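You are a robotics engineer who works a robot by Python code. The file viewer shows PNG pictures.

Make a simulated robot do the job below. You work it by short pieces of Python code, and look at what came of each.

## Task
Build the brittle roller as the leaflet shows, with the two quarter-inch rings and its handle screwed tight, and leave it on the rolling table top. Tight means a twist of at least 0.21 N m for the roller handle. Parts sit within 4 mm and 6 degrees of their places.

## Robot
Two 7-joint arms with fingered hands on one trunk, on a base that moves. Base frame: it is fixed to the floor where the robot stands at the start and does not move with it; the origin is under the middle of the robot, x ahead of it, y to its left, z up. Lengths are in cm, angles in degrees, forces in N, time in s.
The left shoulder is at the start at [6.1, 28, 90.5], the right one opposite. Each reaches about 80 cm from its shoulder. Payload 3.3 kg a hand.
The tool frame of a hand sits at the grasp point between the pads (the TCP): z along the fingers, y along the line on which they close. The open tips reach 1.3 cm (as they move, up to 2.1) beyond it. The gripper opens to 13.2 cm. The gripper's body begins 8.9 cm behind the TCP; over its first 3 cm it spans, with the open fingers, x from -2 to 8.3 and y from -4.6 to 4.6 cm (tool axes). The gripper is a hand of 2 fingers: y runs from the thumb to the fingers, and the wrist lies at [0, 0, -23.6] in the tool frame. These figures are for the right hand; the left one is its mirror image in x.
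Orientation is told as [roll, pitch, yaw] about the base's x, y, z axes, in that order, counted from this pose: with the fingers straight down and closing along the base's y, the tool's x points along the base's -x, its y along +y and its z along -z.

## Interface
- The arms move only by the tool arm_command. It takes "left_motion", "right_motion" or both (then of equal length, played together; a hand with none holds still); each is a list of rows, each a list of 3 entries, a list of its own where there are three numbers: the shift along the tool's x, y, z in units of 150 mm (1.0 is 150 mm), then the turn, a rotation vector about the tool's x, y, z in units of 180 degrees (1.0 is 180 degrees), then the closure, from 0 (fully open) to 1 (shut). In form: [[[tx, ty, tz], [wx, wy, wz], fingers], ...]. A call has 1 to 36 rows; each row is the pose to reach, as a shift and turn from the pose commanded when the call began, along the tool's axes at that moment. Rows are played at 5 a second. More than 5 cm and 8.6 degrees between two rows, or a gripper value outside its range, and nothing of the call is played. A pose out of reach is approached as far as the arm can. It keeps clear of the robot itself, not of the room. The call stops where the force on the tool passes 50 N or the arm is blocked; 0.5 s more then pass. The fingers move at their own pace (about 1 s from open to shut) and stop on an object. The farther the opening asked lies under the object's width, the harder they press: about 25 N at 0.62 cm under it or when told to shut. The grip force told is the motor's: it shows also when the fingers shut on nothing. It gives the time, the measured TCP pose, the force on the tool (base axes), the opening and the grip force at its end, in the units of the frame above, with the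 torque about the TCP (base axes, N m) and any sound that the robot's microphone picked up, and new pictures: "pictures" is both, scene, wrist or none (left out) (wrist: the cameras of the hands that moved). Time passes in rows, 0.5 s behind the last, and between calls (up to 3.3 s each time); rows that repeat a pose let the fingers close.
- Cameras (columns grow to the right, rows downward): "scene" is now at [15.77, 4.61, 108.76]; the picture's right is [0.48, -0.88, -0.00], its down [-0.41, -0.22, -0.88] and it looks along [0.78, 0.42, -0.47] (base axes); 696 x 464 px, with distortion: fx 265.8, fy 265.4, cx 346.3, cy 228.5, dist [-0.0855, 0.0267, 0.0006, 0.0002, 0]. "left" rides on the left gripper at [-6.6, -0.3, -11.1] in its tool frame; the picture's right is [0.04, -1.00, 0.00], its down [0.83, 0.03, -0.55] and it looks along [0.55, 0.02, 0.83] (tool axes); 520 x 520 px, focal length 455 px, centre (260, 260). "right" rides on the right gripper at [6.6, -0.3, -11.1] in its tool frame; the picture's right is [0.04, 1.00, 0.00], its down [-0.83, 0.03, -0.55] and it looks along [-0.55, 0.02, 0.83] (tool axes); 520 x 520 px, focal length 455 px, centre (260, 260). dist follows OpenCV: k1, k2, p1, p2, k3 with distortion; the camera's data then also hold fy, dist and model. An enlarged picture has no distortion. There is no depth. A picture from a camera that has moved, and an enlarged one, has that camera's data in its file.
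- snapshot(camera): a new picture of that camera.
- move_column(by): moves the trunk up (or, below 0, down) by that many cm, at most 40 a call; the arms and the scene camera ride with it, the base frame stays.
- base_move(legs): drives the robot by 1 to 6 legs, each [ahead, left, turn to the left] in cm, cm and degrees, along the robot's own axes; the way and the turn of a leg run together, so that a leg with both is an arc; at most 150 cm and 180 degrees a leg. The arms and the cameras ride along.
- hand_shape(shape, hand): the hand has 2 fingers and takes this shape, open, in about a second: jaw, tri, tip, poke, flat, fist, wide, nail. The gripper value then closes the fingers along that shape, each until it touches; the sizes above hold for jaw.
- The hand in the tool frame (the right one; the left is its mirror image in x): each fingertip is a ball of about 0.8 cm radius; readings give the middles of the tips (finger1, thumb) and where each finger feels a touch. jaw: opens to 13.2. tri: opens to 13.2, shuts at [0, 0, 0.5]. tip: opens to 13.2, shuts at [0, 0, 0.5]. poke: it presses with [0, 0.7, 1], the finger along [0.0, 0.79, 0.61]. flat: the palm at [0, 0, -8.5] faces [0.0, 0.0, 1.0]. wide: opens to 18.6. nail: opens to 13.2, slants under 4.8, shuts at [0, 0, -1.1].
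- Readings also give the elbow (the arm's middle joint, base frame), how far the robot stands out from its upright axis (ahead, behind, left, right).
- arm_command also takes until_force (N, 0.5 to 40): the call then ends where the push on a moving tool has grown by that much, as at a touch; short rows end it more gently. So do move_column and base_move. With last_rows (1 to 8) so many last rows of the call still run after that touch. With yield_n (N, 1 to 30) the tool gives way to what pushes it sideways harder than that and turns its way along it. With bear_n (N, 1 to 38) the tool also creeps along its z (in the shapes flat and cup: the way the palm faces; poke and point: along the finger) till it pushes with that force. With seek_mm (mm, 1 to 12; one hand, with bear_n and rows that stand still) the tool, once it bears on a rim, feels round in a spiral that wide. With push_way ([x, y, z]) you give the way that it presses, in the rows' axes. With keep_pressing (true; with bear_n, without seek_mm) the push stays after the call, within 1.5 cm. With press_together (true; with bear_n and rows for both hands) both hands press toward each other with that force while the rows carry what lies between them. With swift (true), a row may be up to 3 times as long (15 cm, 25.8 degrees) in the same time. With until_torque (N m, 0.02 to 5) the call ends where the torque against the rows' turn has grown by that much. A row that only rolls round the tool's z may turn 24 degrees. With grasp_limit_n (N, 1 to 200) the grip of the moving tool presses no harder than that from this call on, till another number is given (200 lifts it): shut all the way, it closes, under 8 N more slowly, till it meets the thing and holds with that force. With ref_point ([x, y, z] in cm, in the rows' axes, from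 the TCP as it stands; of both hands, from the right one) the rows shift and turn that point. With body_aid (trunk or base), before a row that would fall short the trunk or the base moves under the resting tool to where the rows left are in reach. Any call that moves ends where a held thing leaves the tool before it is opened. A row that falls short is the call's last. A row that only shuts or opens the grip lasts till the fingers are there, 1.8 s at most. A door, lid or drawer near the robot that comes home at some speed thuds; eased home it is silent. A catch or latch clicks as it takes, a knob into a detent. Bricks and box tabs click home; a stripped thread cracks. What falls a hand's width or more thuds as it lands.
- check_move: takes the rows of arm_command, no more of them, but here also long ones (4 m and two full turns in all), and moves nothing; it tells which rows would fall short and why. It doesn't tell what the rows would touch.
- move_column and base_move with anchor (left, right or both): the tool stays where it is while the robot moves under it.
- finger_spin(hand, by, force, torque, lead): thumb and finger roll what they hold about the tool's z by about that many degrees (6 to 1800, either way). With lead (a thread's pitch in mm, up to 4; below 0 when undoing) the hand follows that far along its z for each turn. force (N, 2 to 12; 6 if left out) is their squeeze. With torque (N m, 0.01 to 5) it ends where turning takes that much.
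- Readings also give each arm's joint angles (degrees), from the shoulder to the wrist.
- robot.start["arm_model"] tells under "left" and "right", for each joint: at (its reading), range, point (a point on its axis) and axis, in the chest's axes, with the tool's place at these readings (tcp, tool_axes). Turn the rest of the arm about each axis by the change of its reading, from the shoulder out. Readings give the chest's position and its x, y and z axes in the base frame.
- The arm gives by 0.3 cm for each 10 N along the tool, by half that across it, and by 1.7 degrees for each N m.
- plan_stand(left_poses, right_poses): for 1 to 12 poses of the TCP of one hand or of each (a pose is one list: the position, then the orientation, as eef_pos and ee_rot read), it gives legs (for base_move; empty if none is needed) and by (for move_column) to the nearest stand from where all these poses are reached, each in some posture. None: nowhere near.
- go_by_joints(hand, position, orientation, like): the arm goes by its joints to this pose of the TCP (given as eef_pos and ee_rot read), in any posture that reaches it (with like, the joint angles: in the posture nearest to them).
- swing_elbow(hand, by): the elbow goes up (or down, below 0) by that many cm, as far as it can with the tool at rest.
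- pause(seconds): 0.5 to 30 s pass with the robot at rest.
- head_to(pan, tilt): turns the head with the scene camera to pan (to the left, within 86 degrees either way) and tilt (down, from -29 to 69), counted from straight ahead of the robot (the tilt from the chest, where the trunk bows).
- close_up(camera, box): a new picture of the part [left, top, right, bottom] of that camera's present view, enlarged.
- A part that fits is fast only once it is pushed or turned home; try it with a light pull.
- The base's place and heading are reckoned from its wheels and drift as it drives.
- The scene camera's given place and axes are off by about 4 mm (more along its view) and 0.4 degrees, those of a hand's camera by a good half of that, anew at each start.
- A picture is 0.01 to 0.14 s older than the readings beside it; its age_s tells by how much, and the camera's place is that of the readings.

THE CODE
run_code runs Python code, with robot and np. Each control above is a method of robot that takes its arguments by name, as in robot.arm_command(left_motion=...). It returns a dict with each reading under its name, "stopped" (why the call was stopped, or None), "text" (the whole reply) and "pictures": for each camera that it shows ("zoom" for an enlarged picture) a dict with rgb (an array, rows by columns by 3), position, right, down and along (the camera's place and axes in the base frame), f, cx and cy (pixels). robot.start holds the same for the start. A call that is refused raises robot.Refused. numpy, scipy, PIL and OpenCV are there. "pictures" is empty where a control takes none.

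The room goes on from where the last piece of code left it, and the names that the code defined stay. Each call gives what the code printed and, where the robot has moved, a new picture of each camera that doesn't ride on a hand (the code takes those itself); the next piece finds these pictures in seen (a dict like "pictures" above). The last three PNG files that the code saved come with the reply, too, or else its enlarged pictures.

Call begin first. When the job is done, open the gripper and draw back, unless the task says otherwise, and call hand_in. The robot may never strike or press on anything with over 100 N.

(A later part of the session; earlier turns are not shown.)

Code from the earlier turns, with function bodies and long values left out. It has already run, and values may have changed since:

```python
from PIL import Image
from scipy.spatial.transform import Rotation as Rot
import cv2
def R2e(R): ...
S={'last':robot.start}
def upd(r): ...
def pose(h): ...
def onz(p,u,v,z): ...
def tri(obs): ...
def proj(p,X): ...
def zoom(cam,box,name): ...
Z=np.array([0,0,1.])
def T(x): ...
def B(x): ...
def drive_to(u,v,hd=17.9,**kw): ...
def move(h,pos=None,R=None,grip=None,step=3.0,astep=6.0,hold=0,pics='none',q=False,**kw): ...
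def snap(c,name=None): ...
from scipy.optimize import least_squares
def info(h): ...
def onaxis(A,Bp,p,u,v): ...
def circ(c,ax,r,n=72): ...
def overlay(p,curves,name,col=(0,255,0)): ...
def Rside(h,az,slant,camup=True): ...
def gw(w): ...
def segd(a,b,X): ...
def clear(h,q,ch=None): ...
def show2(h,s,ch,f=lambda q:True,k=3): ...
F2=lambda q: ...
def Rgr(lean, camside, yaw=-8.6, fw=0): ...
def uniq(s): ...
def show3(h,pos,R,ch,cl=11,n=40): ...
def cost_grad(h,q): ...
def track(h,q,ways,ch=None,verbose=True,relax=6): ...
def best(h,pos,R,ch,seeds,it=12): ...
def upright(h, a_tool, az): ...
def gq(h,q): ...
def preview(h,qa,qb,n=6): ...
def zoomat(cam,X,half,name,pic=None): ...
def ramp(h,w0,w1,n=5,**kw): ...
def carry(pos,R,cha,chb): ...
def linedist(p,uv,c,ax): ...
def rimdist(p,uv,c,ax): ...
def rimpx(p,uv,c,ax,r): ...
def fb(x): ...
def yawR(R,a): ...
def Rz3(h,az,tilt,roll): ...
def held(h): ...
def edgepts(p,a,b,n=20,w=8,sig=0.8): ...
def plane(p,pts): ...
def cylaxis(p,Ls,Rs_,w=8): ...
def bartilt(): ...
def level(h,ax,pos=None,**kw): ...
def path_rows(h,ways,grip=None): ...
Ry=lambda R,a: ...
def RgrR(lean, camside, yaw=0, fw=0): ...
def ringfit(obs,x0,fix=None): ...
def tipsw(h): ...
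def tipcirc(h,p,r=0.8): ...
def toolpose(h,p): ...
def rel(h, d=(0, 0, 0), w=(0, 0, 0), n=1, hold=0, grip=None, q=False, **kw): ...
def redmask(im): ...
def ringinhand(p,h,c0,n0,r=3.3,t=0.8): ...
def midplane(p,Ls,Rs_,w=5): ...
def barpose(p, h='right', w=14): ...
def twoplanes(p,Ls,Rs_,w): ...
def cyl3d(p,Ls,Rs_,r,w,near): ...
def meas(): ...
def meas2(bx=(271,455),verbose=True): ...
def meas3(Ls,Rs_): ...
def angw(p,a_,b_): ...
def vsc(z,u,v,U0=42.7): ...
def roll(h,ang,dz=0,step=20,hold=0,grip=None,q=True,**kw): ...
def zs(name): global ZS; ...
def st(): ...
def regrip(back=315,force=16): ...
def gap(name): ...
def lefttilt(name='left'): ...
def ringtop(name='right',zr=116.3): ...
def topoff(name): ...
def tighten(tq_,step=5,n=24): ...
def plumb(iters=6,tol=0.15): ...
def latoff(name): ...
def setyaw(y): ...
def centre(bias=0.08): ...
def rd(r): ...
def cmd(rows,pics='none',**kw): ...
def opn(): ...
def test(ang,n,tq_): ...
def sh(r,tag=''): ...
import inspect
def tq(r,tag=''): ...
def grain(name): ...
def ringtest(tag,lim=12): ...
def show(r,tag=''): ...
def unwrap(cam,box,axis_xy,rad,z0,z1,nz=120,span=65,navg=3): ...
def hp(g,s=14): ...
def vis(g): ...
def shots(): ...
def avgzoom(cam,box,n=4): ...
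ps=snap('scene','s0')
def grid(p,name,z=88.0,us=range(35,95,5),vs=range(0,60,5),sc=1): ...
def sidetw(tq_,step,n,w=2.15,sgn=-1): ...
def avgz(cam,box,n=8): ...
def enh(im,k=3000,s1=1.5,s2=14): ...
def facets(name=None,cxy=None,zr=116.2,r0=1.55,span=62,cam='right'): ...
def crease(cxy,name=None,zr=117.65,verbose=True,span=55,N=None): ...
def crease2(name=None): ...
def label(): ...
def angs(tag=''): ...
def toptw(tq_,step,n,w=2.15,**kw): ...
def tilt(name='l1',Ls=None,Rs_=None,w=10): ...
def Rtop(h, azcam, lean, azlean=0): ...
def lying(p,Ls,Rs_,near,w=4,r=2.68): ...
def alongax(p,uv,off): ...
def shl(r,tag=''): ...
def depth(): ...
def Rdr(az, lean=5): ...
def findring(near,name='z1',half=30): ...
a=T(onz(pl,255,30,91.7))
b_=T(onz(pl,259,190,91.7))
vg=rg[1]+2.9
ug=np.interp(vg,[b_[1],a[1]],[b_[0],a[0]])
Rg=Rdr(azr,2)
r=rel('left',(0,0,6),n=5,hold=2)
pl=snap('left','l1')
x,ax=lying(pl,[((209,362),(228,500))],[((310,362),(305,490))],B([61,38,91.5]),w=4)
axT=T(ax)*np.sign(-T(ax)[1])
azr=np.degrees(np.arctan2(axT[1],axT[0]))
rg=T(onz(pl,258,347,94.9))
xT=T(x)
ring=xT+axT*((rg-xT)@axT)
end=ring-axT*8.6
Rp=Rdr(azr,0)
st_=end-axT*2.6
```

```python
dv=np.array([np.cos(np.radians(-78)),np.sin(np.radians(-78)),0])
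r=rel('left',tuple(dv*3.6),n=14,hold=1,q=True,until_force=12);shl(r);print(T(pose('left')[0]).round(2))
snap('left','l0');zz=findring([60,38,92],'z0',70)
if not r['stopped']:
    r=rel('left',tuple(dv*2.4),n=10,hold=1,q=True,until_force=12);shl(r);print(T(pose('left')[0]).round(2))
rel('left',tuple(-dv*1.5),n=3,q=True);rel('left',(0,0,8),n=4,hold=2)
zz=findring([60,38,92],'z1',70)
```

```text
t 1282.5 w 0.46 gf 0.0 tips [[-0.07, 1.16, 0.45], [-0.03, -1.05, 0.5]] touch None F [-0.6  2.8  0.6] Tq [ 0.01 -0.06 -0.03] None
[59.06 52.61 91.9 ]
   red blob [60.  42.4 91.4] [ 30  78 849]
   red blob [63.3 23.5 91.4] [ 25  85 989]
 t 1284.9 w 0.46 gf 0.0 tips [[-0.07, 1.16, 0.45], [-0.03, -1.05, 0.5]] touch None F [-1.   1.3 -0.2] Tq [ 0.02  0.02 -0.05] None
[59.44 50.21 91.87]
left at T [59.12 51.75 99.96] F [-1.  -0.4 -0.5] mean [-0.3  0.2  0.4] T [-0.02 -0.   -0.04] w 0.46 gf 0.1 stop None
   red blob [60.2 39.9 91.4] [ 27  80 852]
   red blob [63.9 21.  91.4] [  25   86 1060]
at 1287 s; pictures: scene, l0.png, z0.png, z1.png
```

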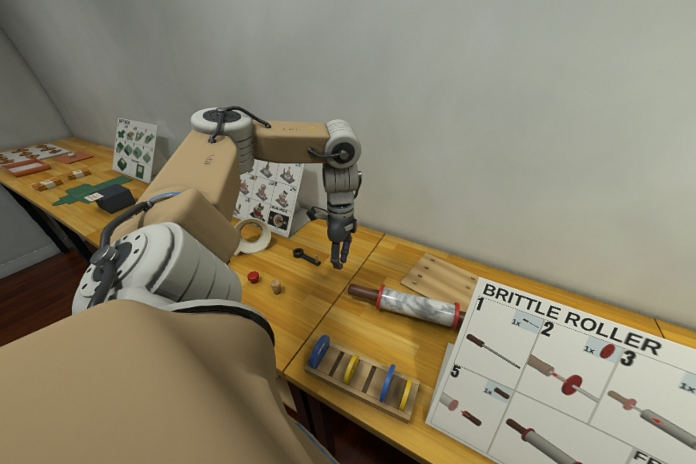

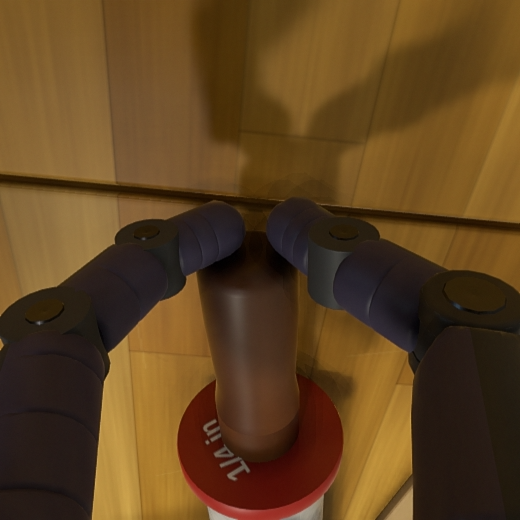

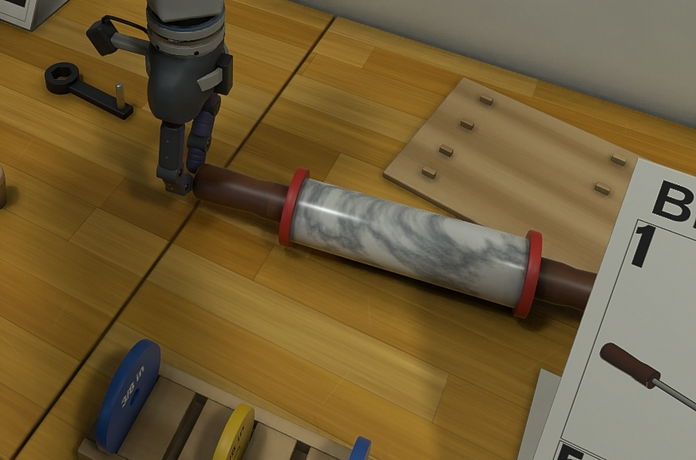

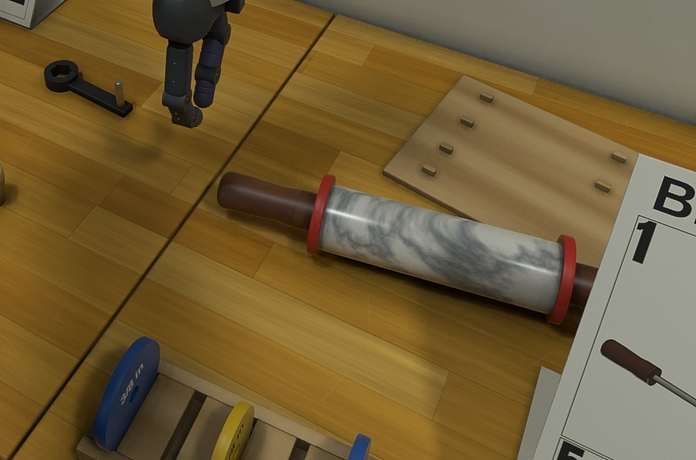

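```python
move('left',B([61,40,105]),Rdr(-80,0),grip=gw(12),hold=2,q=True,grasp_limit_n=200)
pl=snap('left','l0')
move('left',B([62.5,31,106]),Rdr(-80,0),hold=2)
pl2=snap('left','l1');zoom('left',[160,100,360,300],'z1');
```

```text
left at T [ 62.42  30.64 105.95] err [-0.08 -0.36 -0.05] aerr 0.3 F [-0.1 -0.1 -0.1] w 11.93 gf 0.1 stop None
   > left joints allow a turn about the tool's z of: [170.0, -180.0]
   > stops so far: 1, the hardest at 63 N
at 1291 s; pictures: scene, l0.png, l1.png, z1.png
```

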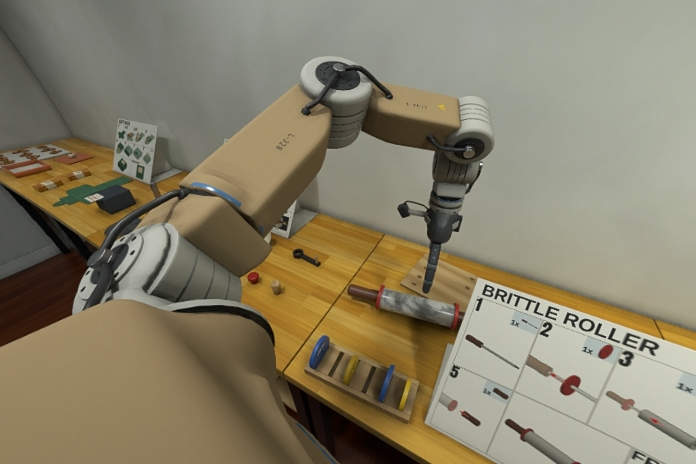

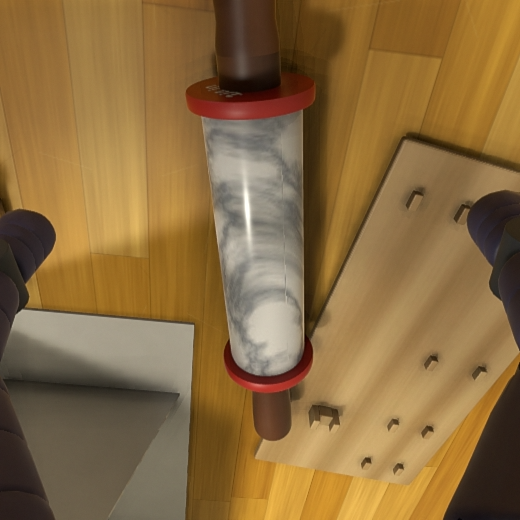

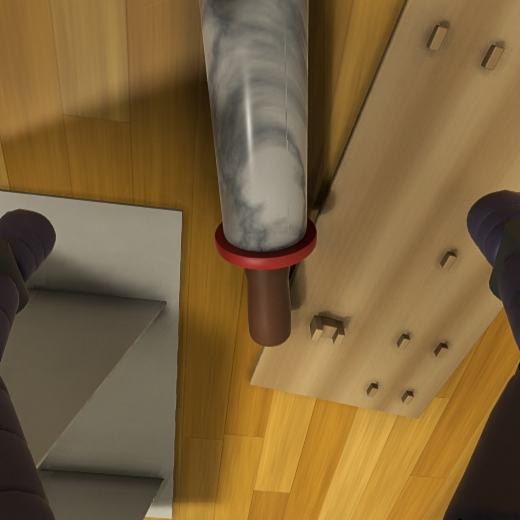

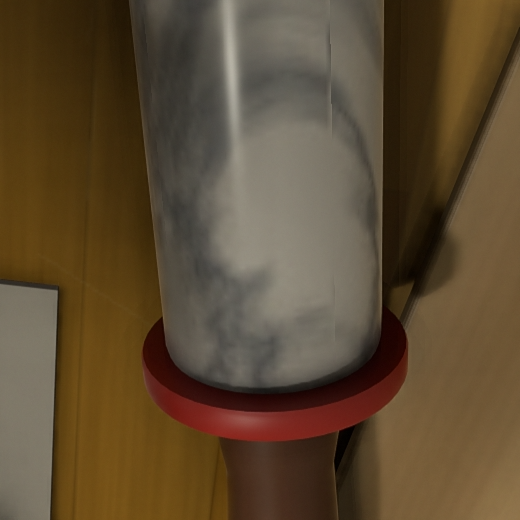

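```python
move('left',B([55,50,108]),Rdr(-90,8),grip=gw(8),q=True)
move('left',B([52,66,108]),Rdr(-90,10),hold=1)
r=drive_to(2.2,62,17.9-14,anchor='left');print(r['robot x, y, heading'],r['stopped'],T(np.r_[r['robot x, y, heading'][:2],0]),T(pose('left')[0]),r['left_joint angles'],T(pose('right')[0]))
upd(robot.head_to(pan=30,tilt=36))
```

```text
left at T [ 54.81  51.14 108.13] err [  2.81 -14.86   0.13] aerr 1.7 F [-0.3 -0.1 -0.2] w 7.83 gf 0.1 stop None
   > left hand out of reach, approached as far as the arm can: row 1 (row 1: joint 3, 5 at its end (1 is at the shoulder); short by 1.8 cm and 0.0 degrees)
   > left joints allow a turn about the tool's z of: [150.0, -190.0]
   > stops so far: 1, the hardest at 63 N
[-16.84, 59.27, -4.7] None [ 2.19217698 61.57688576  0.        ] [ 54.66527241  50.49238054 108.22      ] [114.2, -14.6, -137.1, 46.5, -63.2, 43.9, -2.5] [ 19.34516348  22.28274556 120.03      ]
at 1304 s; pictures: scene
```

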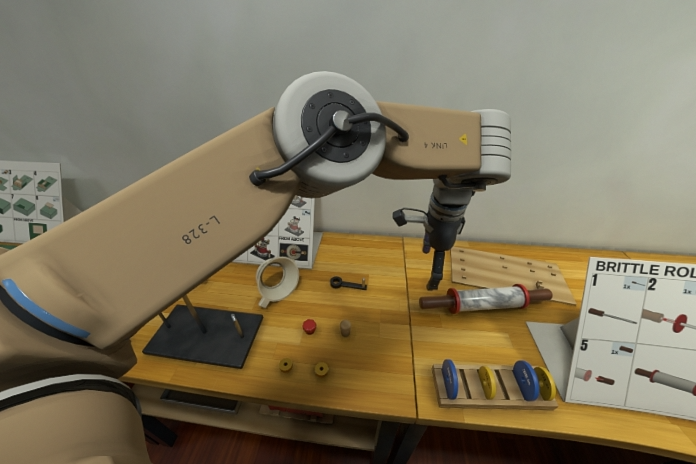

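```python
zh=zoomat('scene',B([61,80,91]),52,'z1')
qL=S['last']['left_joint angles']
track('left',qL,[(B([54,66,108]),Rdr(-90,10)),(B([56,88,106]),Rdr(-90,10))])
move('left',B([54,66,108]),Rdr(-90,10),q=True)
move('left',B([57,90,107]),Rdr(-90,10),grip=gw(12),hold=2)
pl=snap('left','l1');
```

```text
[ 54.  66. 108.] m16 err0.0 cl 32.0 [ 123.   21. -126.   95.  -65.   18.    3.] elbow [ 41.  84. 144.]
   [ 56.  88. 106.] m10 err0.0 cl 47.7 [ 130.   60. -133.  104.  -74.    8.  -27.] elbow [ 37. 103. 139.]
left at T [ 57.06  89.96 107.08] err [ 0.06 -0.04  0.08] aerr 0.4 F [ 0.2  0.6 -0.2] w 12.07 gf 0.1 stop None
   > left joints allow a turn about the tool's z of: [140.0, -200.0]
   > stops so far: 1, the hardest at 63 N
at 1308 s; pictures: scene, z1.png, l1.png
```

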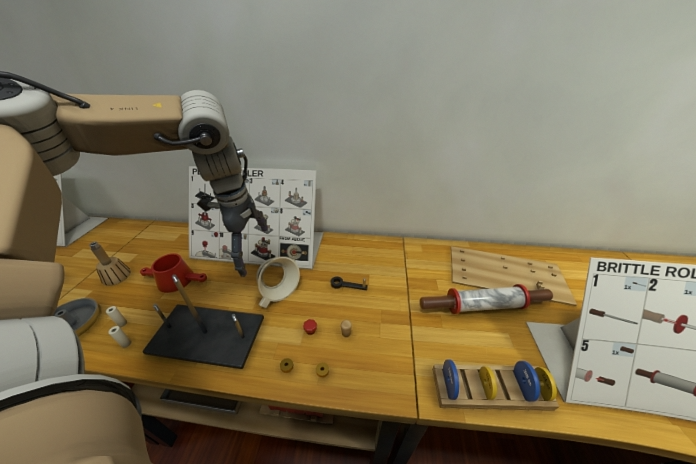

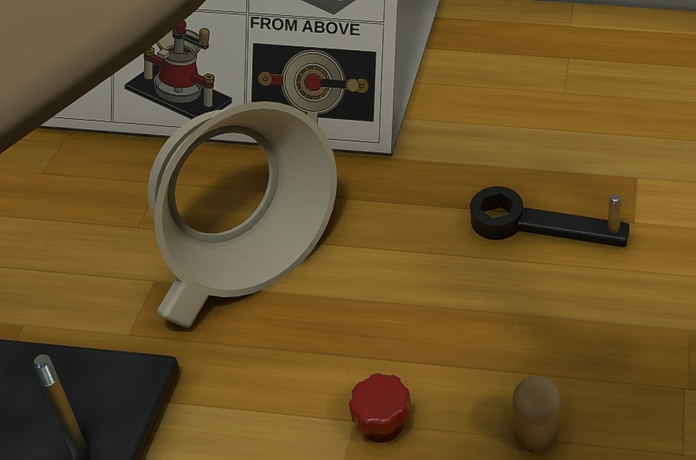

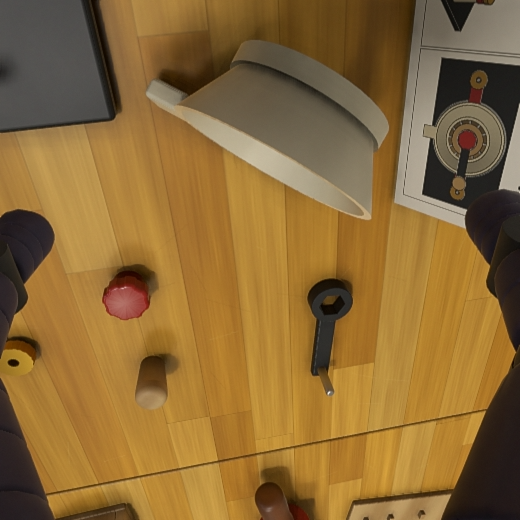

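```python
def fitcirc(obs,x0,zfix=None):
    def mk(x):
        n=np.array([np.cos(x[4])*np.cos(x[3]),np.cos(x[4])*np.sin(x[3]),np.sin(x[4])]);return B(x[:3]),B(n),x[5]
    def res(x):
        c,n,r=mk(x);C=circ(c,n,r,720);out=[]
        for p,pts in obs:
            D=C-np.array(p['position']);d=D@np.array(p['along']);U=np.stack([p['cx']+p['f']*(D@np.array(p['right']))/d,p['cy']+p['f']*(D@np.array(p['down']))/d],1)
            out+=[np.min(np.linalg.norm(U-np.array(q),axis=1))*d.mean()/p['f'] for q in pts]
        return np.array(out)
    s=least_squares(res,x0,diff_step=None,x_scale=1,jac='3-point',loss='soft_l1',f_scale=0.1);print('c',s.x[:3].round(2),'az',np.degrees(s.x[3]).round(1),'el',np.degrees(s.x[4]).round(1),'r',s.x[5].round(2),'rms',np.sqrt(np.mean(s.fun**2)).round(3));return mk(s.x)
rimS=[(255,102),(300,110),(329,145),(337,185),(325,230),(290,272),(245,294),(215,296),(175,274),(155,235),(157,195),(178,146),(210,116)]
rimL=[(181,106),(225,121),(270,146),(320,176),(360,204),(371,217),(345,213),(300,191),(250,165),(205,138)]
cR,nR,rR=fitcirc([(zh,rimS),(pl,rimL)],[58,82,94,np.radians(-125),np.radians(22),6.2])
def drawc(p,cs,name):
    im=np.ascontiguousarray(p['rgb'].copy())
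    for c,n,r in cs:
        for X in circ(c,n,r,120):
            u_,v_=proj(p,X);cv2.circle(im,(int(round(u_)),int(round(v_))),1,(0,0,255),-1)
    Image.fromarray(im).save(name+'.png')
cs=[(cR,nR,rR),(cR-nR*5.2,nR,4.6)]
drawc(zh,cs,'o1');drawc(pl,cs,'o2')
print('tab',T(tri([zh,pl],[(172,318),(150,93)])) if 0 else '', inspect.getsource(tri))
```

```text
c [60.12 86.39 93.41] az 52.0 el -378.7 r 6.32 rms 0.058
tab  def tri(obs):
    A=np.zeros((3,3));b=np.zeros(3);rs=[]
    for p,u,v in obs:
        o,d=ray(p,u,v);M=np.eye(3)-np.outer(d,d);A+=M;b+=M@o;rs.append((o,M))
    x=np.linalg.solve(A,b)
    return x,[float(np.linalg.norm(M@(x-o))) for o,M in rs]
at 1308 s; pictures: o1.png, o2.png
```

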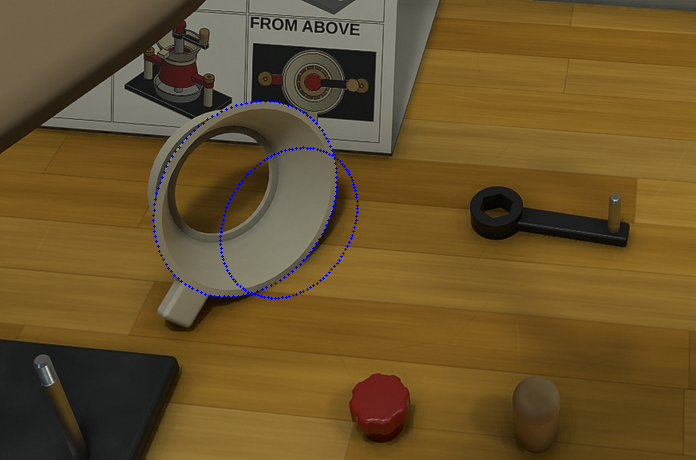

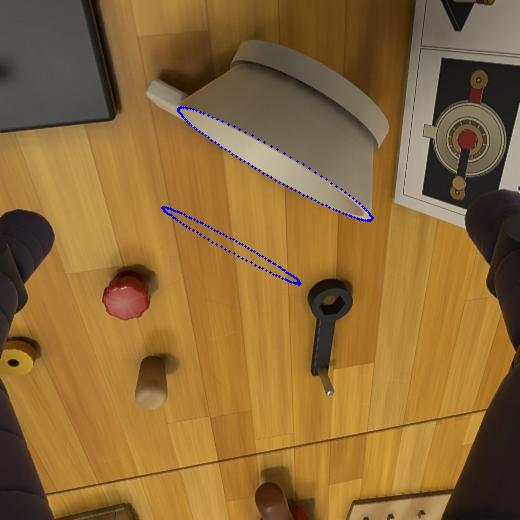

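```python
nM=-nR
cs=[(cR,nM,rR),(cR-nM*4.6,nM,4.85)]
drawc(zh,cs,'o1');drawc(pl,cs,'o2')
tab,e=tri([(zh,174,318),(pl,151,89)]);print('tab',T(tab).round(1),e)
print('NOW  cap',T(onz(zh,380,401,90.3)).round(1),'knob',T(onz(zh,537,395,91.3)).round(1),'hub',T(onz(zh,497,204,89.2)).round(1),'post top',T(onz(zh,615,198,91.3)).round(1),'leaflet corner',T(onz(zh,392,154,88)).round(1))
print('NOW(left) cap',T(onz(pl,126,297,90.3)).round(1),'knob',T(onz(pl,150,395,91.3)).round(1),'hub',T(onz(pl,330,300,89.2)).round(1),'post top',T(onz(pl,330,393,91.3)).round(1),'leaflet corner',T(onz(pl,396,204,88)).round(1))
print('OLD  cap',T(onz(ps,276.5,335.3,90.3)).round(1),'knob',T(onz(ps,309,333,91.3)).round(1),'hub',T(onz(ps,297.7,301,89.2)).round(1),'post top',T(onz(ps,323.5,292.5,91.3)).round(1),'leaflet corner',T(onz(ps,278,280.5,88)).round(1))
rimO=[T(onz(ps,*uv,92.7)) for uv in [(225.7,298),(230,286),(239,280),(251,278),(263,282),(268,291),(264,302),(254,310),(244,312.5)]]
so=least_squares(lambda x:np.linalg.norm(np.array(rimO)[:,:2]-x[:2],axis=1)-x[2],[61,87,6.2]);print('OLD rim',so.x.round(2),'tab',T(onz(ps,229.5,317,92.5)).round(1))
Image.fromarray(ps['rgb'][265:345,215:335]).resize((960,640),Image.BICUBIC).save('old.png')
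```

```text
tab [53.7 90.1 88.9] [0.3352934737334868, 0.3352934737334846]
NOW  cap [49.  75.5 90.3] knob [49.8 66.7 91.3] hub [65.5 71.5 89.2] post top [65.  63.5 91.3] leaflet corner [70.4 80.1 88. ]
NOW(left) cap [49.3 76.3 90.3] knob [49.4 66.7 91.3] hub [65.4 72.3 89.2] post top [65.1 63.1 91.3] leaflet corner [70.8 80.1 88. ]
OLD  cap [49.5 75.5 90.3] knob [49.8 66.6 91.3] hub [61.7 71.7 89.2] post top [63.4 63.8 91.3] leaflet corner [70.7 79.9 88. ]
OLD rim [61.07 86.74  6.49] tab [53.2 89.2 92.5]
at 1308 s; pictures: o1.png, o2.png, old.png
```

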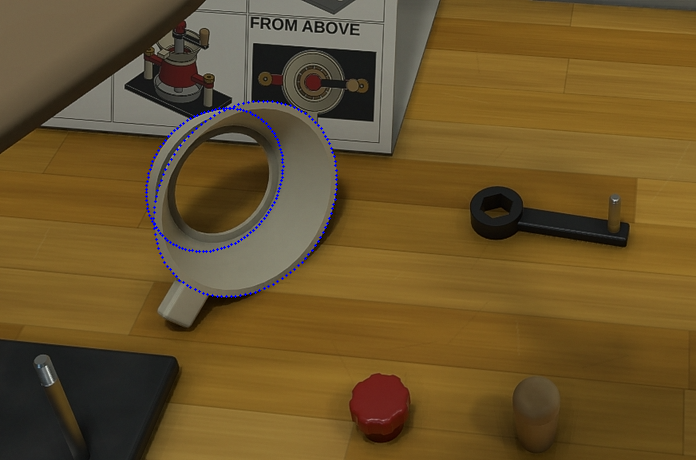

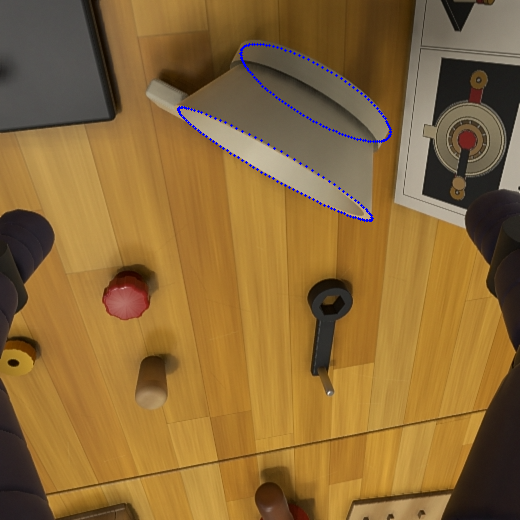

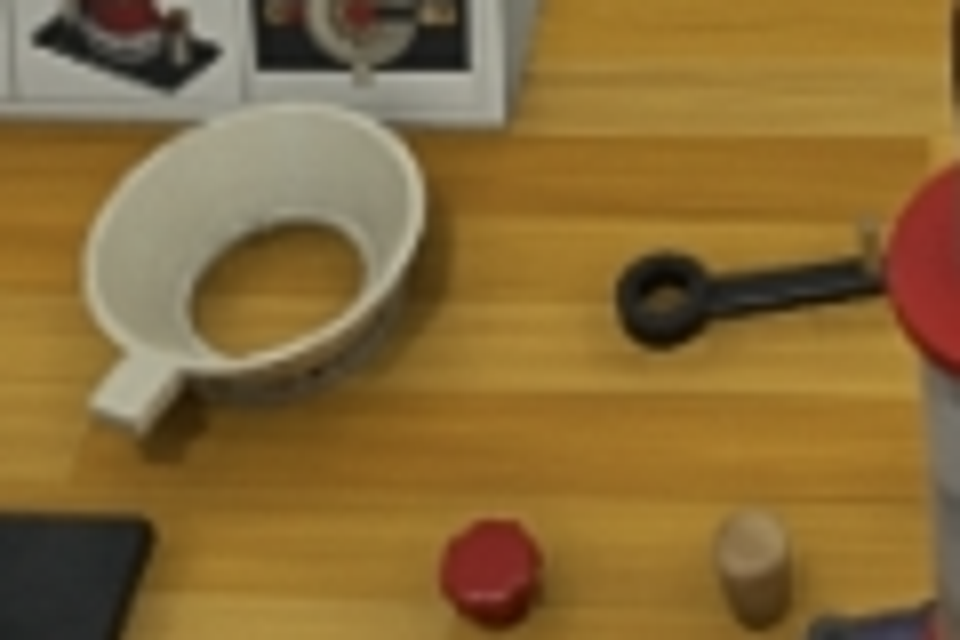

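```python
sA=np.radians(52);sd=np.array([np.cos(sA),np.sin(sA),0]);piv=np.array([61.85,88.6,88.0])
def rot2(v,th): t=np.radians(th);return np.array([v[0]*np.cos(t)-v[1]*np.sin(t),v[0]*np.sin(t)+v[1]*np.cos(t)])
def hop(th,piv,dep=1.8):
    q_=rot2([11.15-0.47*dep+0.95*0.883,4.6-0.883*dep-0.95*0.47],th)+[-1.8,0.5];return piv+sd*q_[0]+np.array([0,0,q_[1]])
Rh=Rtop('left',-38,0)
TH=[71,60,45,30,15,0];print([hop(t,piv).round(1) for t in TH])
track('left',S['last']['left_joint angles'],[(B(hop(71,piv)+[0,0,4]),Rh)]+[(B(hop(t,piv)),Rh) for t in TH])
move('left',B(hop(71,piv)+[0,0,4.5]),Rh,grip=gw(2.0),hold=2,grasp_limit_n=5)
pl=snap('left','l1');zh=zoomat('scene',B([61,87,96]),36,'z1');
```

```text
[array([61.5, 88.1, 99.9]), array([62.8, 89.8, 99.4]), array([64.5, 92. , 98.2]), array([65.9, 93.8, 96.3]), array([67. , 95.1, 93.9]), array([67.6, 96. , 91.1])]
   [ 61.  88. 104.] m9 err0.0 cl 67.5 [ 115.   43. -134.   67.  -73.   27.    5.] elbow [ 42.  95. 138.]
   [ 61.  88. 100.] m13 err0.0 cl 67.1 [ 108.   45. -130.   66.  -70.   22.    6.] elbow [ 43.  95. 135.]
   [63. 90. 99.] m14 err0.0 cl 68.3 [ 106.   43. -130.   58.  -70.   25.   -0.] elbow [ 43.  95. 134.]
   [64. 92. 98.] m14 err0.0 cl 69.6 [ 101.   40. -131.   44.  -70.   30.   -9.] elbow [ 44.  93. 132.]
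   [66. 94. 96.] m7 err0.0 cl 69.4 [  93.   33. -140.   25.  -66.   44.  -14.] elbow [ 44.  90. 129.]
   [67. 95. 94.] m0 err0.4 cl 69.7 [  88.   32. -147.   22.  -55.   50.   -7.] elbow [ 44.  90. 127.]
   [68. 96. 91.] m0 err1.8 cl 71.0 [  89.   36. -147.   31.  -45.   45.    1.] elbow [ 44.  92. 127.]
left at T [ 61.52  88.02 104.34] err [ 0.04 -0.11 -0.03] aerr 0.2 F [ 0.8 -0.4  0. ] w 1.92 gf 0.1 stop None
   > left joints allow a turn about the tool's z of: [180.0, -170.0]
   > stops so far: 1, the hardest at 63 N
at 1311 s; pictures: scene, l1.png, z1.png
```

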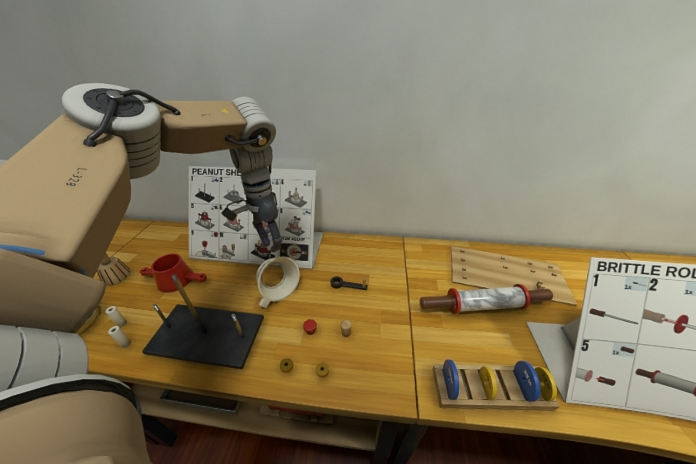

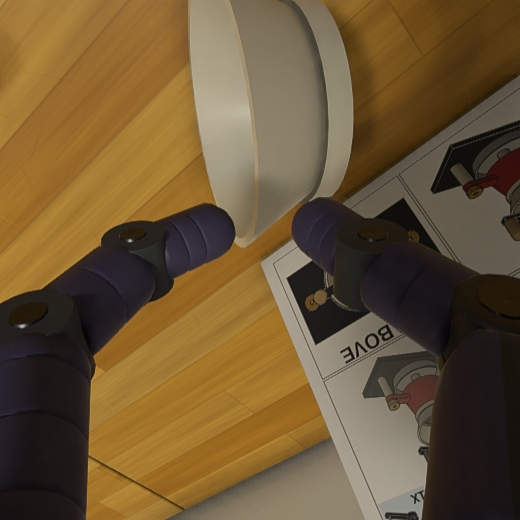

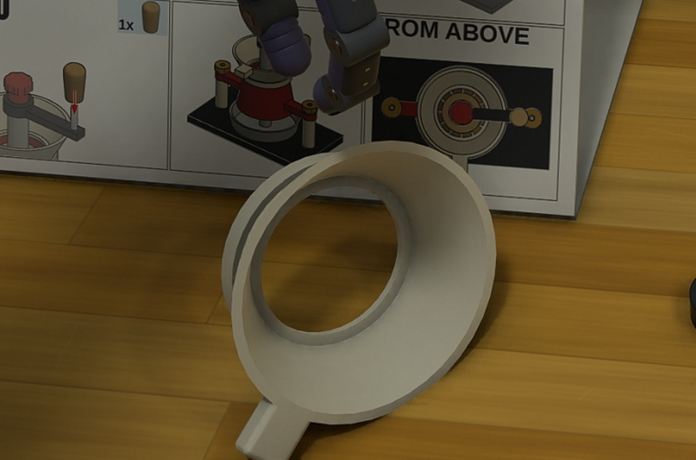

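```python
rel('left',(0,0,2),n=2,q=True)
r=drive_to(2.2,72,S['last']['robot x, y, heading'][2],anchor='left');print(r['robot x, y, heading'],r['stopped'],T(np.r_[r['robot x, y, heading'][:2],0]),T(pose('left')[0]),r['left_joint angles'])
track('left',S['last']['left_joint angles'],[(B(hop(t,piv)),Rh) for t in TH])
move('left',B(hop(71,piv)+[0,0,4.5]),Rh,hold=2)
pl=snap('left','l1');zh=zoomat('scene',B([61,87,96]),36,'z1')
drawc(zh,cs,'o1');drawc(pl,cs,'o2')
```

```text
[-19.97, 69.12, -4.9] None [ 2.24114918 71.91211685  0.        ] [ 61.45628586  87.94818832 106.35      ] [114.8, 29.8, -128.6, 64.5, -75.4, 29.8, 16.4]
   [ 61.  88. 100.] m14 err0.0 cl 67.2 [ 106.   30. -129.   63.  -68.   26.   18.] elbow [ 44.  98. 135.]
   [63. 90. 99.] m16 err0.0 cl 68.5 [ 104.   30. -130.   56.  -68.   28.   13.] elbow [ 44.  98. 134.]
   [64. 92. 98.] m15 err0.0 cl 69.9 [ 100.   28. -131.   45.  -69.   31.    5.] elbow [ 44.  97. 133.]
   [66. 94. 96.] m11 err0.0 cl 70.5 [  94.   24. -136.   30.  -67.   39.   -2.] elbow [ 44.  95. 130.]
   [67. 95. 94.] m0 err0.1 cl 71.0 [  89.   21. -147.   22.  -57.   50.    3.] elbow [ 44.  94. 127.]
   [68. 96. 91.] m0 err0.8 cl 72.1 [  87.   23. -147.   27.  -49.   47.    9.] elbow [ 44.  96. 126.]
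left at T [ 61.48  88.09 104.55] err [-0.   -0.04  0.18] aerr 0.2 F [ 1.2  0.  -0.3] w 1.99 gf 0.2 stop None
   > left joints allow a turn about the tool's z of: [200.0, -160.0]
   > stops so far: 1, the hardest at 63 N
at 1316 s; pictures: scene, z1.png, o1.png, o2.png
```

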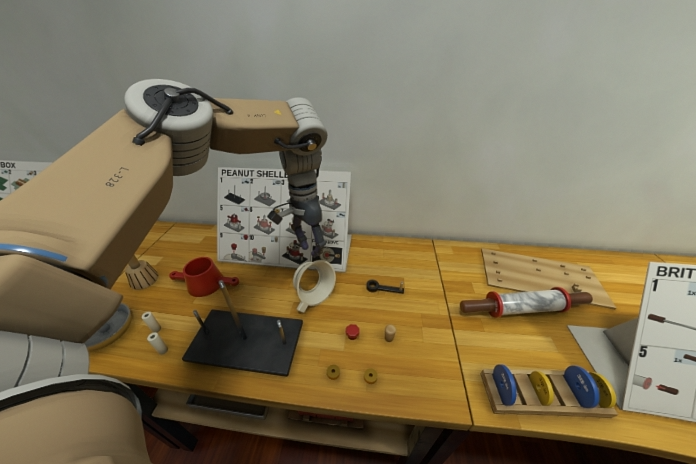

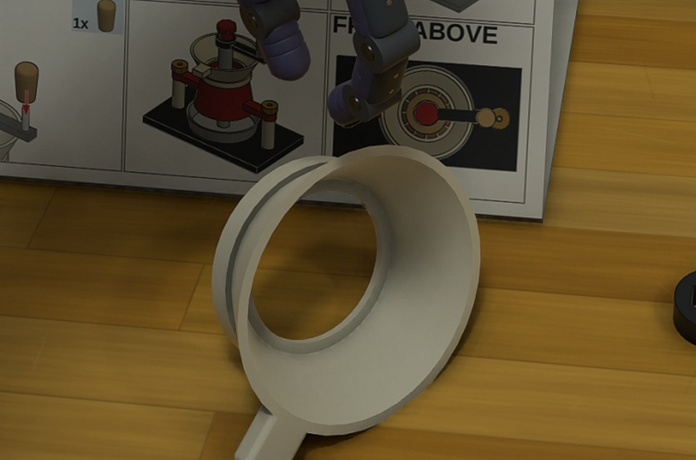

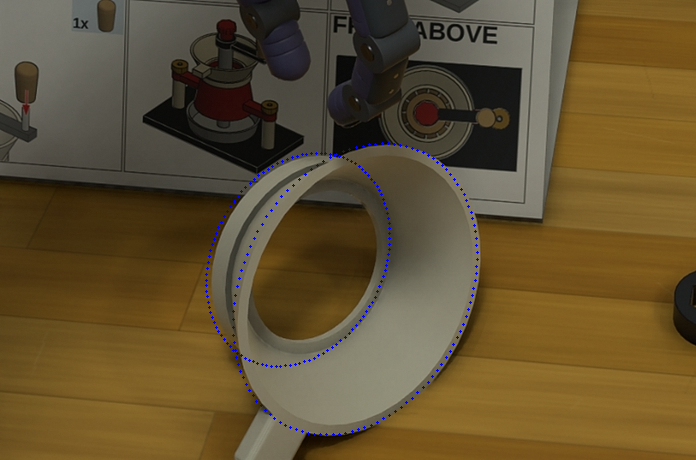

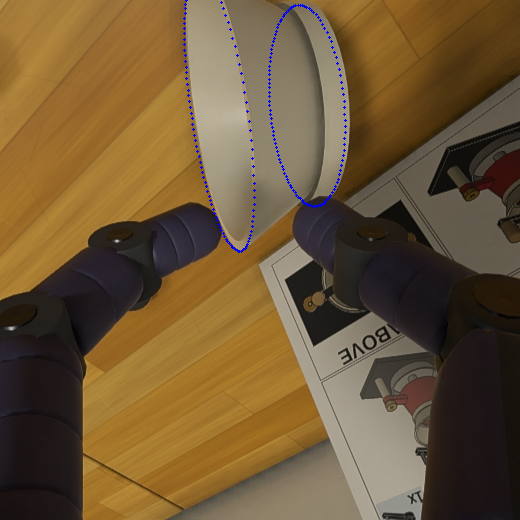

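```python
piv=np.array([61.85,88.6,87.75])
def Rhop(th): return Rtop('left',-38,np.interp(th,[0,50,71],[14,2,0]),52)
track('left',S['last']['left_joint angles'],[(B(hop(t,piv)),Rhop(t)) for t in TH])
move('left',B(hop(71,piv)),Rh,step=0.6,hold=2,until_force=3)
pl=snap('left','l1');zh=zoomat('scene',B([61,87,96]),36,'z1');
```

```text
[ 61.  88. 100.] m15 err0.0 cl 67.2 [ 106.   30. -129.   63.  -68.   26.   18.] elbow [ 44.  98. 135.]
   [63. 90. 99.] m16 err0.0 cl 68.2 [ 104.   30. -129.   57.  -68.   26.   13.] elbow [ 44.  98. 134.]
   [64. 92. 98.] m15 err0.0 cl 69.1 [ 101.   29. -129.   50.  -69.   26.    8.] elbow [ 44.  98. 133.]
   [66. 94. 96.] m16 err0.0 cl 69.3 [  97.   28. -129.   44.  -68.   22.    5.] elbow [ 44.  97. 131.]
   [67. 95. 94.] m18 err0.0 cl 69.1 [  92.   26. -127.   39.  -66.   18.    3.] elbow [ 44.  96. 129.]
   [68. 96. 91.] m20 err0.0 cl 68.5 [  87.   24. -126.   34.  -64.   14.    2.] elbow [ 44.  95. 126.]
left at T [61.39 88.12 99.45] err [-0.09 -0.01 -0.17] aerr 0.2 F [ 0.2 -0.5 -0.2] w 1.99 gf 0.0 stop None
   > left joints allow a turn about the tool's z of: [200.0, -160.0]
   > stops so far: 1, the hardest at 63 N
at 1318 s; pictures: scene, l1.png, z1.png
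```

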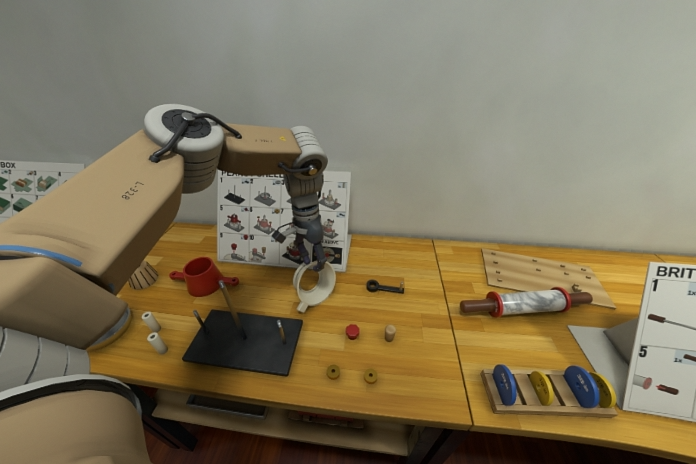

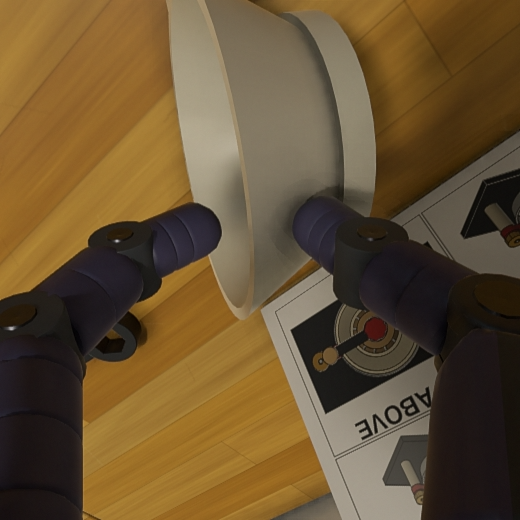

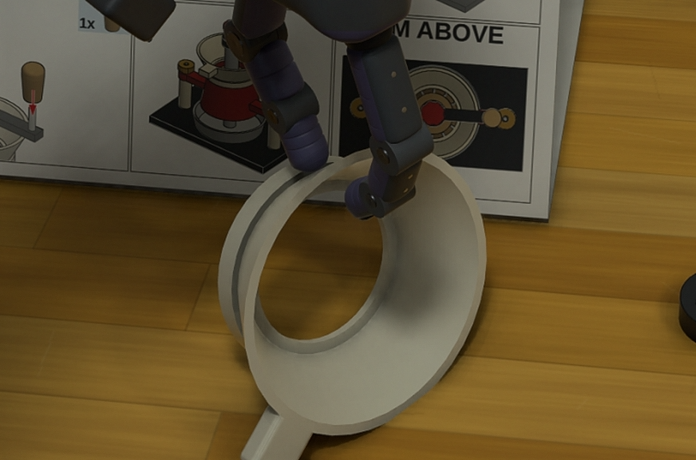

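```python
piv=np.array([61.85,88.6,87.55])
def arc(t0,t1,n):
    ways=[(B(hop(t,piv)),Rhop(t),1) for t in np.linspace(t0,t1,n+1)]
    rows=path_rows('left',ways);rows+=[rows[-1]]
    r=upd(robot.arm_command(left_motion=rows,until_force=5,pictures='none'));shl(r);print(T(pose('left')[0]).round(2));return r
arc(71,45,14)
pl=snap('left','l1');zh=zoomat('scene',B([63,89,95]),40,'z1');
```

```text
t 1321.6 w 1.99 gf 0.1 tips [[0.05, 1.71, 0.54], [0.0, -1.93, 0.42]] touch [None, [-0.38, -1.15, 0.63]] F [0.7 0.2 0.7] Tq [ 0.    0.   -0.04] None
[64.51 92.01 97.86]
at 1322 s; pictures: scene, l1.png, z1.png
```

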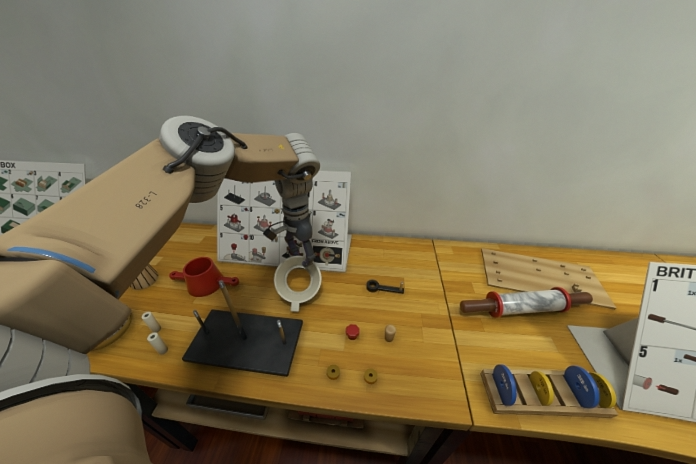

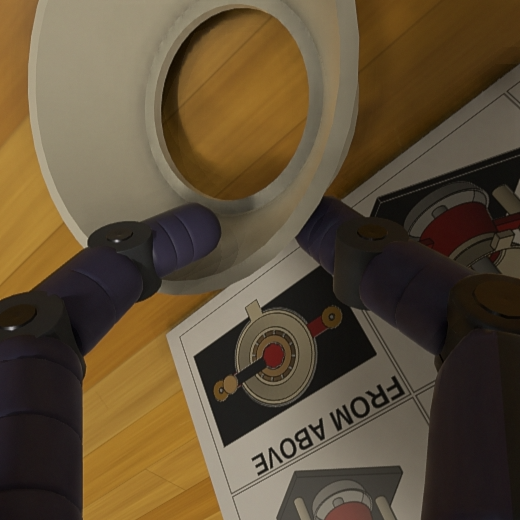

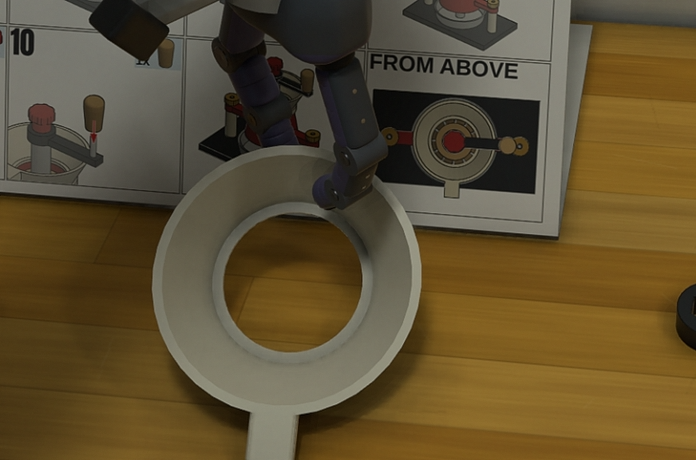

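```python
rimS=[(290,146),(230,156),(180,197),(153,280),(170,357),(215,401),(312,412),(370,384),(410,330),(421,275),(405,210)]
rimL=[(40,0),(29,70),(34,135),(56,200),(86,246),(165,292),(210,292),(268,266),(343,150),(357,50)]
cR,nR,rR=fitcirc([(zh,rimS),(pl,rimL)],[62,91,94,np.radians(200),np.radians(45),6.3])
nM=nR*np.sign(nR[2]);nT=T(nM);tilt_=np.degrees(np.arccos(nT[2]));m=nT[:2]/np.linalg.norm(nT[:2]);print('tilt',tilt_,'mouth az',np.degrees(np.arctan2(m[1],m[0])))
fc=T(cR-4.6*nM);dn=np.r_[nT[2]*m,-np.linalg.norm(nT[:2])];con=fc+4.85*dn;print('contact',con.round(2),'upright centre',(con[:2]-4.85*m).round(2))
cs=[(cR,nM,rR),(cR-nM*4.6,nM,4.85)];drawc(zh,cs,'o1');drawc(pl,cs,'o2')
print('tab',T(onz(zh,272,455,89)).round(1),'leaflet edge',T(onz(pl,345,170,88.1)).round(1),T(onz(pl,500,78,88.1)).round(1))
```

```text
c [60.35 91.7  93.93] az 199.0 el 52.9 r 6.38 rms 0.068
tilt 37.12940428803443 mouth az -161.040748193184
contact [59.32 91.35 87.34] upright centre [63.91 92.92]
tab [54.  91.1 89. ] leaflet edge [69.  94.4 88.1] [ 70.1 102.2  88.1]
at 1322 s; pictures: o1.png, o2.png
```

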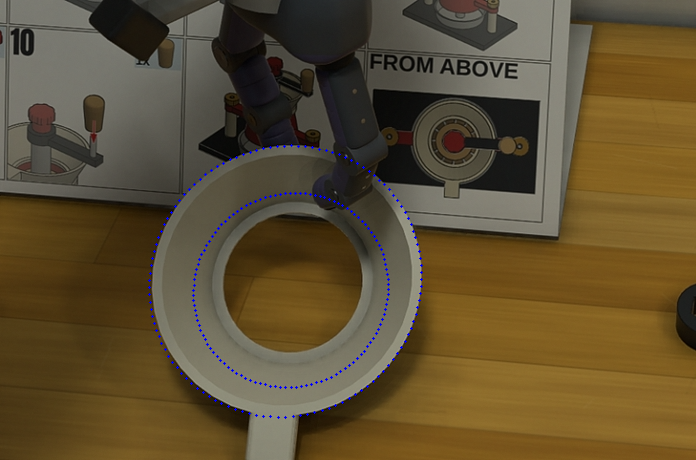

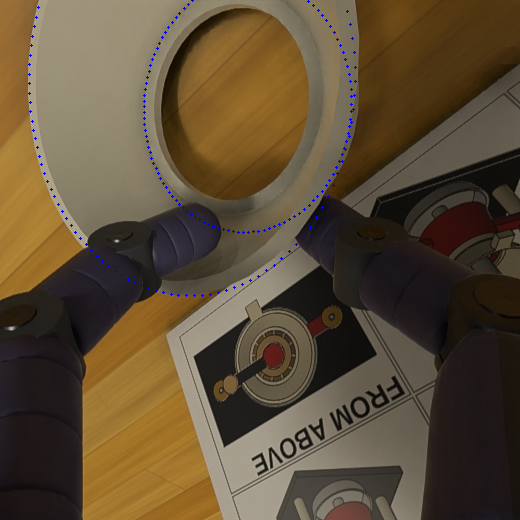

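```python
pL,RL=pose('left');tt=np.array(S['last']['left_fingertips'][1]);tip=T(pL+RL@tt);print(tip)
pv=np.array([59.3,91.35,88.0]);kax=np.array([-np.sin(np.radians(19)),np.cos(np.radians(19)),0])
ways=[]
for a in np.linspace(0,31,18)[1:]:
    t_=pv+Rot.from_rotvec(kax*np.radians(a)).apply(tip-pv);R_=Rtop('left',-38,np.interp(a,[0,31],[3,14]),52)
    ways.append((B(t_)-R_@tt,R_,1))
print(t_);ways.append((ways[-1][0]-Z*1.3,R_,4))
rows=path_rows('left',ways);rows+=[rows[-1]]
r=upd(robot.arm_command(left_motion=rows,until_force=3.5,pictures='none'));shl(r);print(T(pose('left')[0]).round(2))
pl=snap('left','l1');zh=zoomat('scene',B([63,89,93]),40,'z1');
```

```text
[65.71361731 93.53997323 97.54158448]
[69.44489496 94.82475516 92.68822855]
 t 1325.0 w 1.91 gf 0.0 tips [[0.0, 1.79, 0.5], [0.0, -1.93, 0.42]] touch [[-0.26, 1.6, 1.36], None] F [-0.4 -1.2  3.3] Tq [0.01 0.03 0.01] stopped in row 15 (left hand): the force on the tool changed by as much as was asked; the commanded pose now lies on the row's line, as far along as the tool got
[67.57 92.94 94.27]
at 1325 s; pictures: scene, l1.png, z1.png
```

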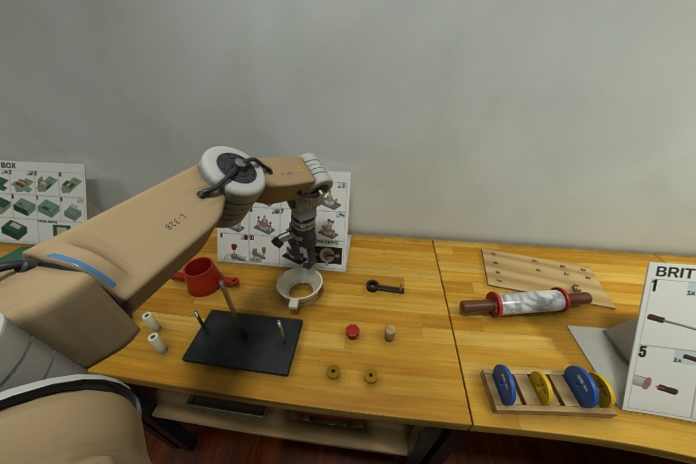

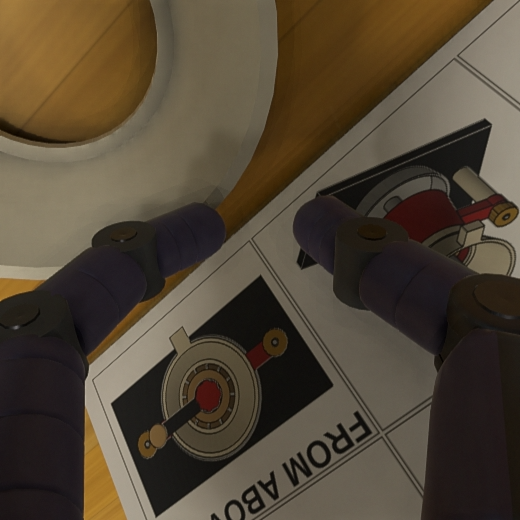

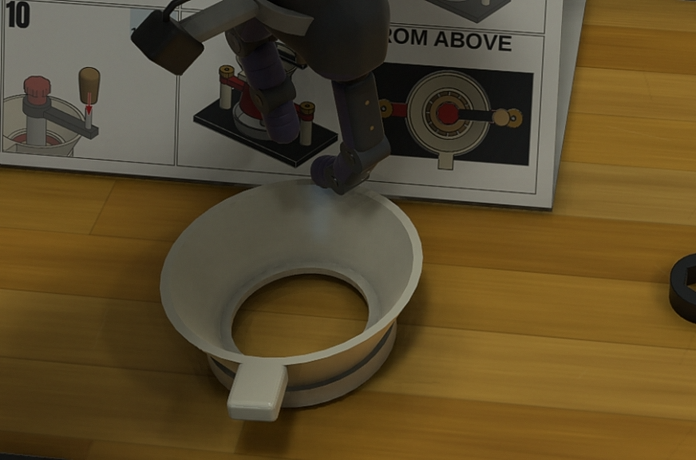

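```python
r=rel('left',(-0.3,0,3),n=5,hold=1,q=True)
move('left',B([59,93,106]),Rdr(-90,8),grip=gw(9),hold=2)
pl=snap('left','l1');zh=zoomat('scene',B([61,87,92]),40,'z1');
```

```text
left at T [ 58.95  92.9  106.07] err [-0.05 -0.1   0.07] aerr 0.4 F [-0.1  0.  -0.2] w 8.75 gf 0.1 stop None
   > left joints allow a turn about the tool's z of: [150.0, -200.0]
   > stops so far: 1, the hardest at 63 N
at 1329 s; pictures: scene, l1.png, z1.png
```

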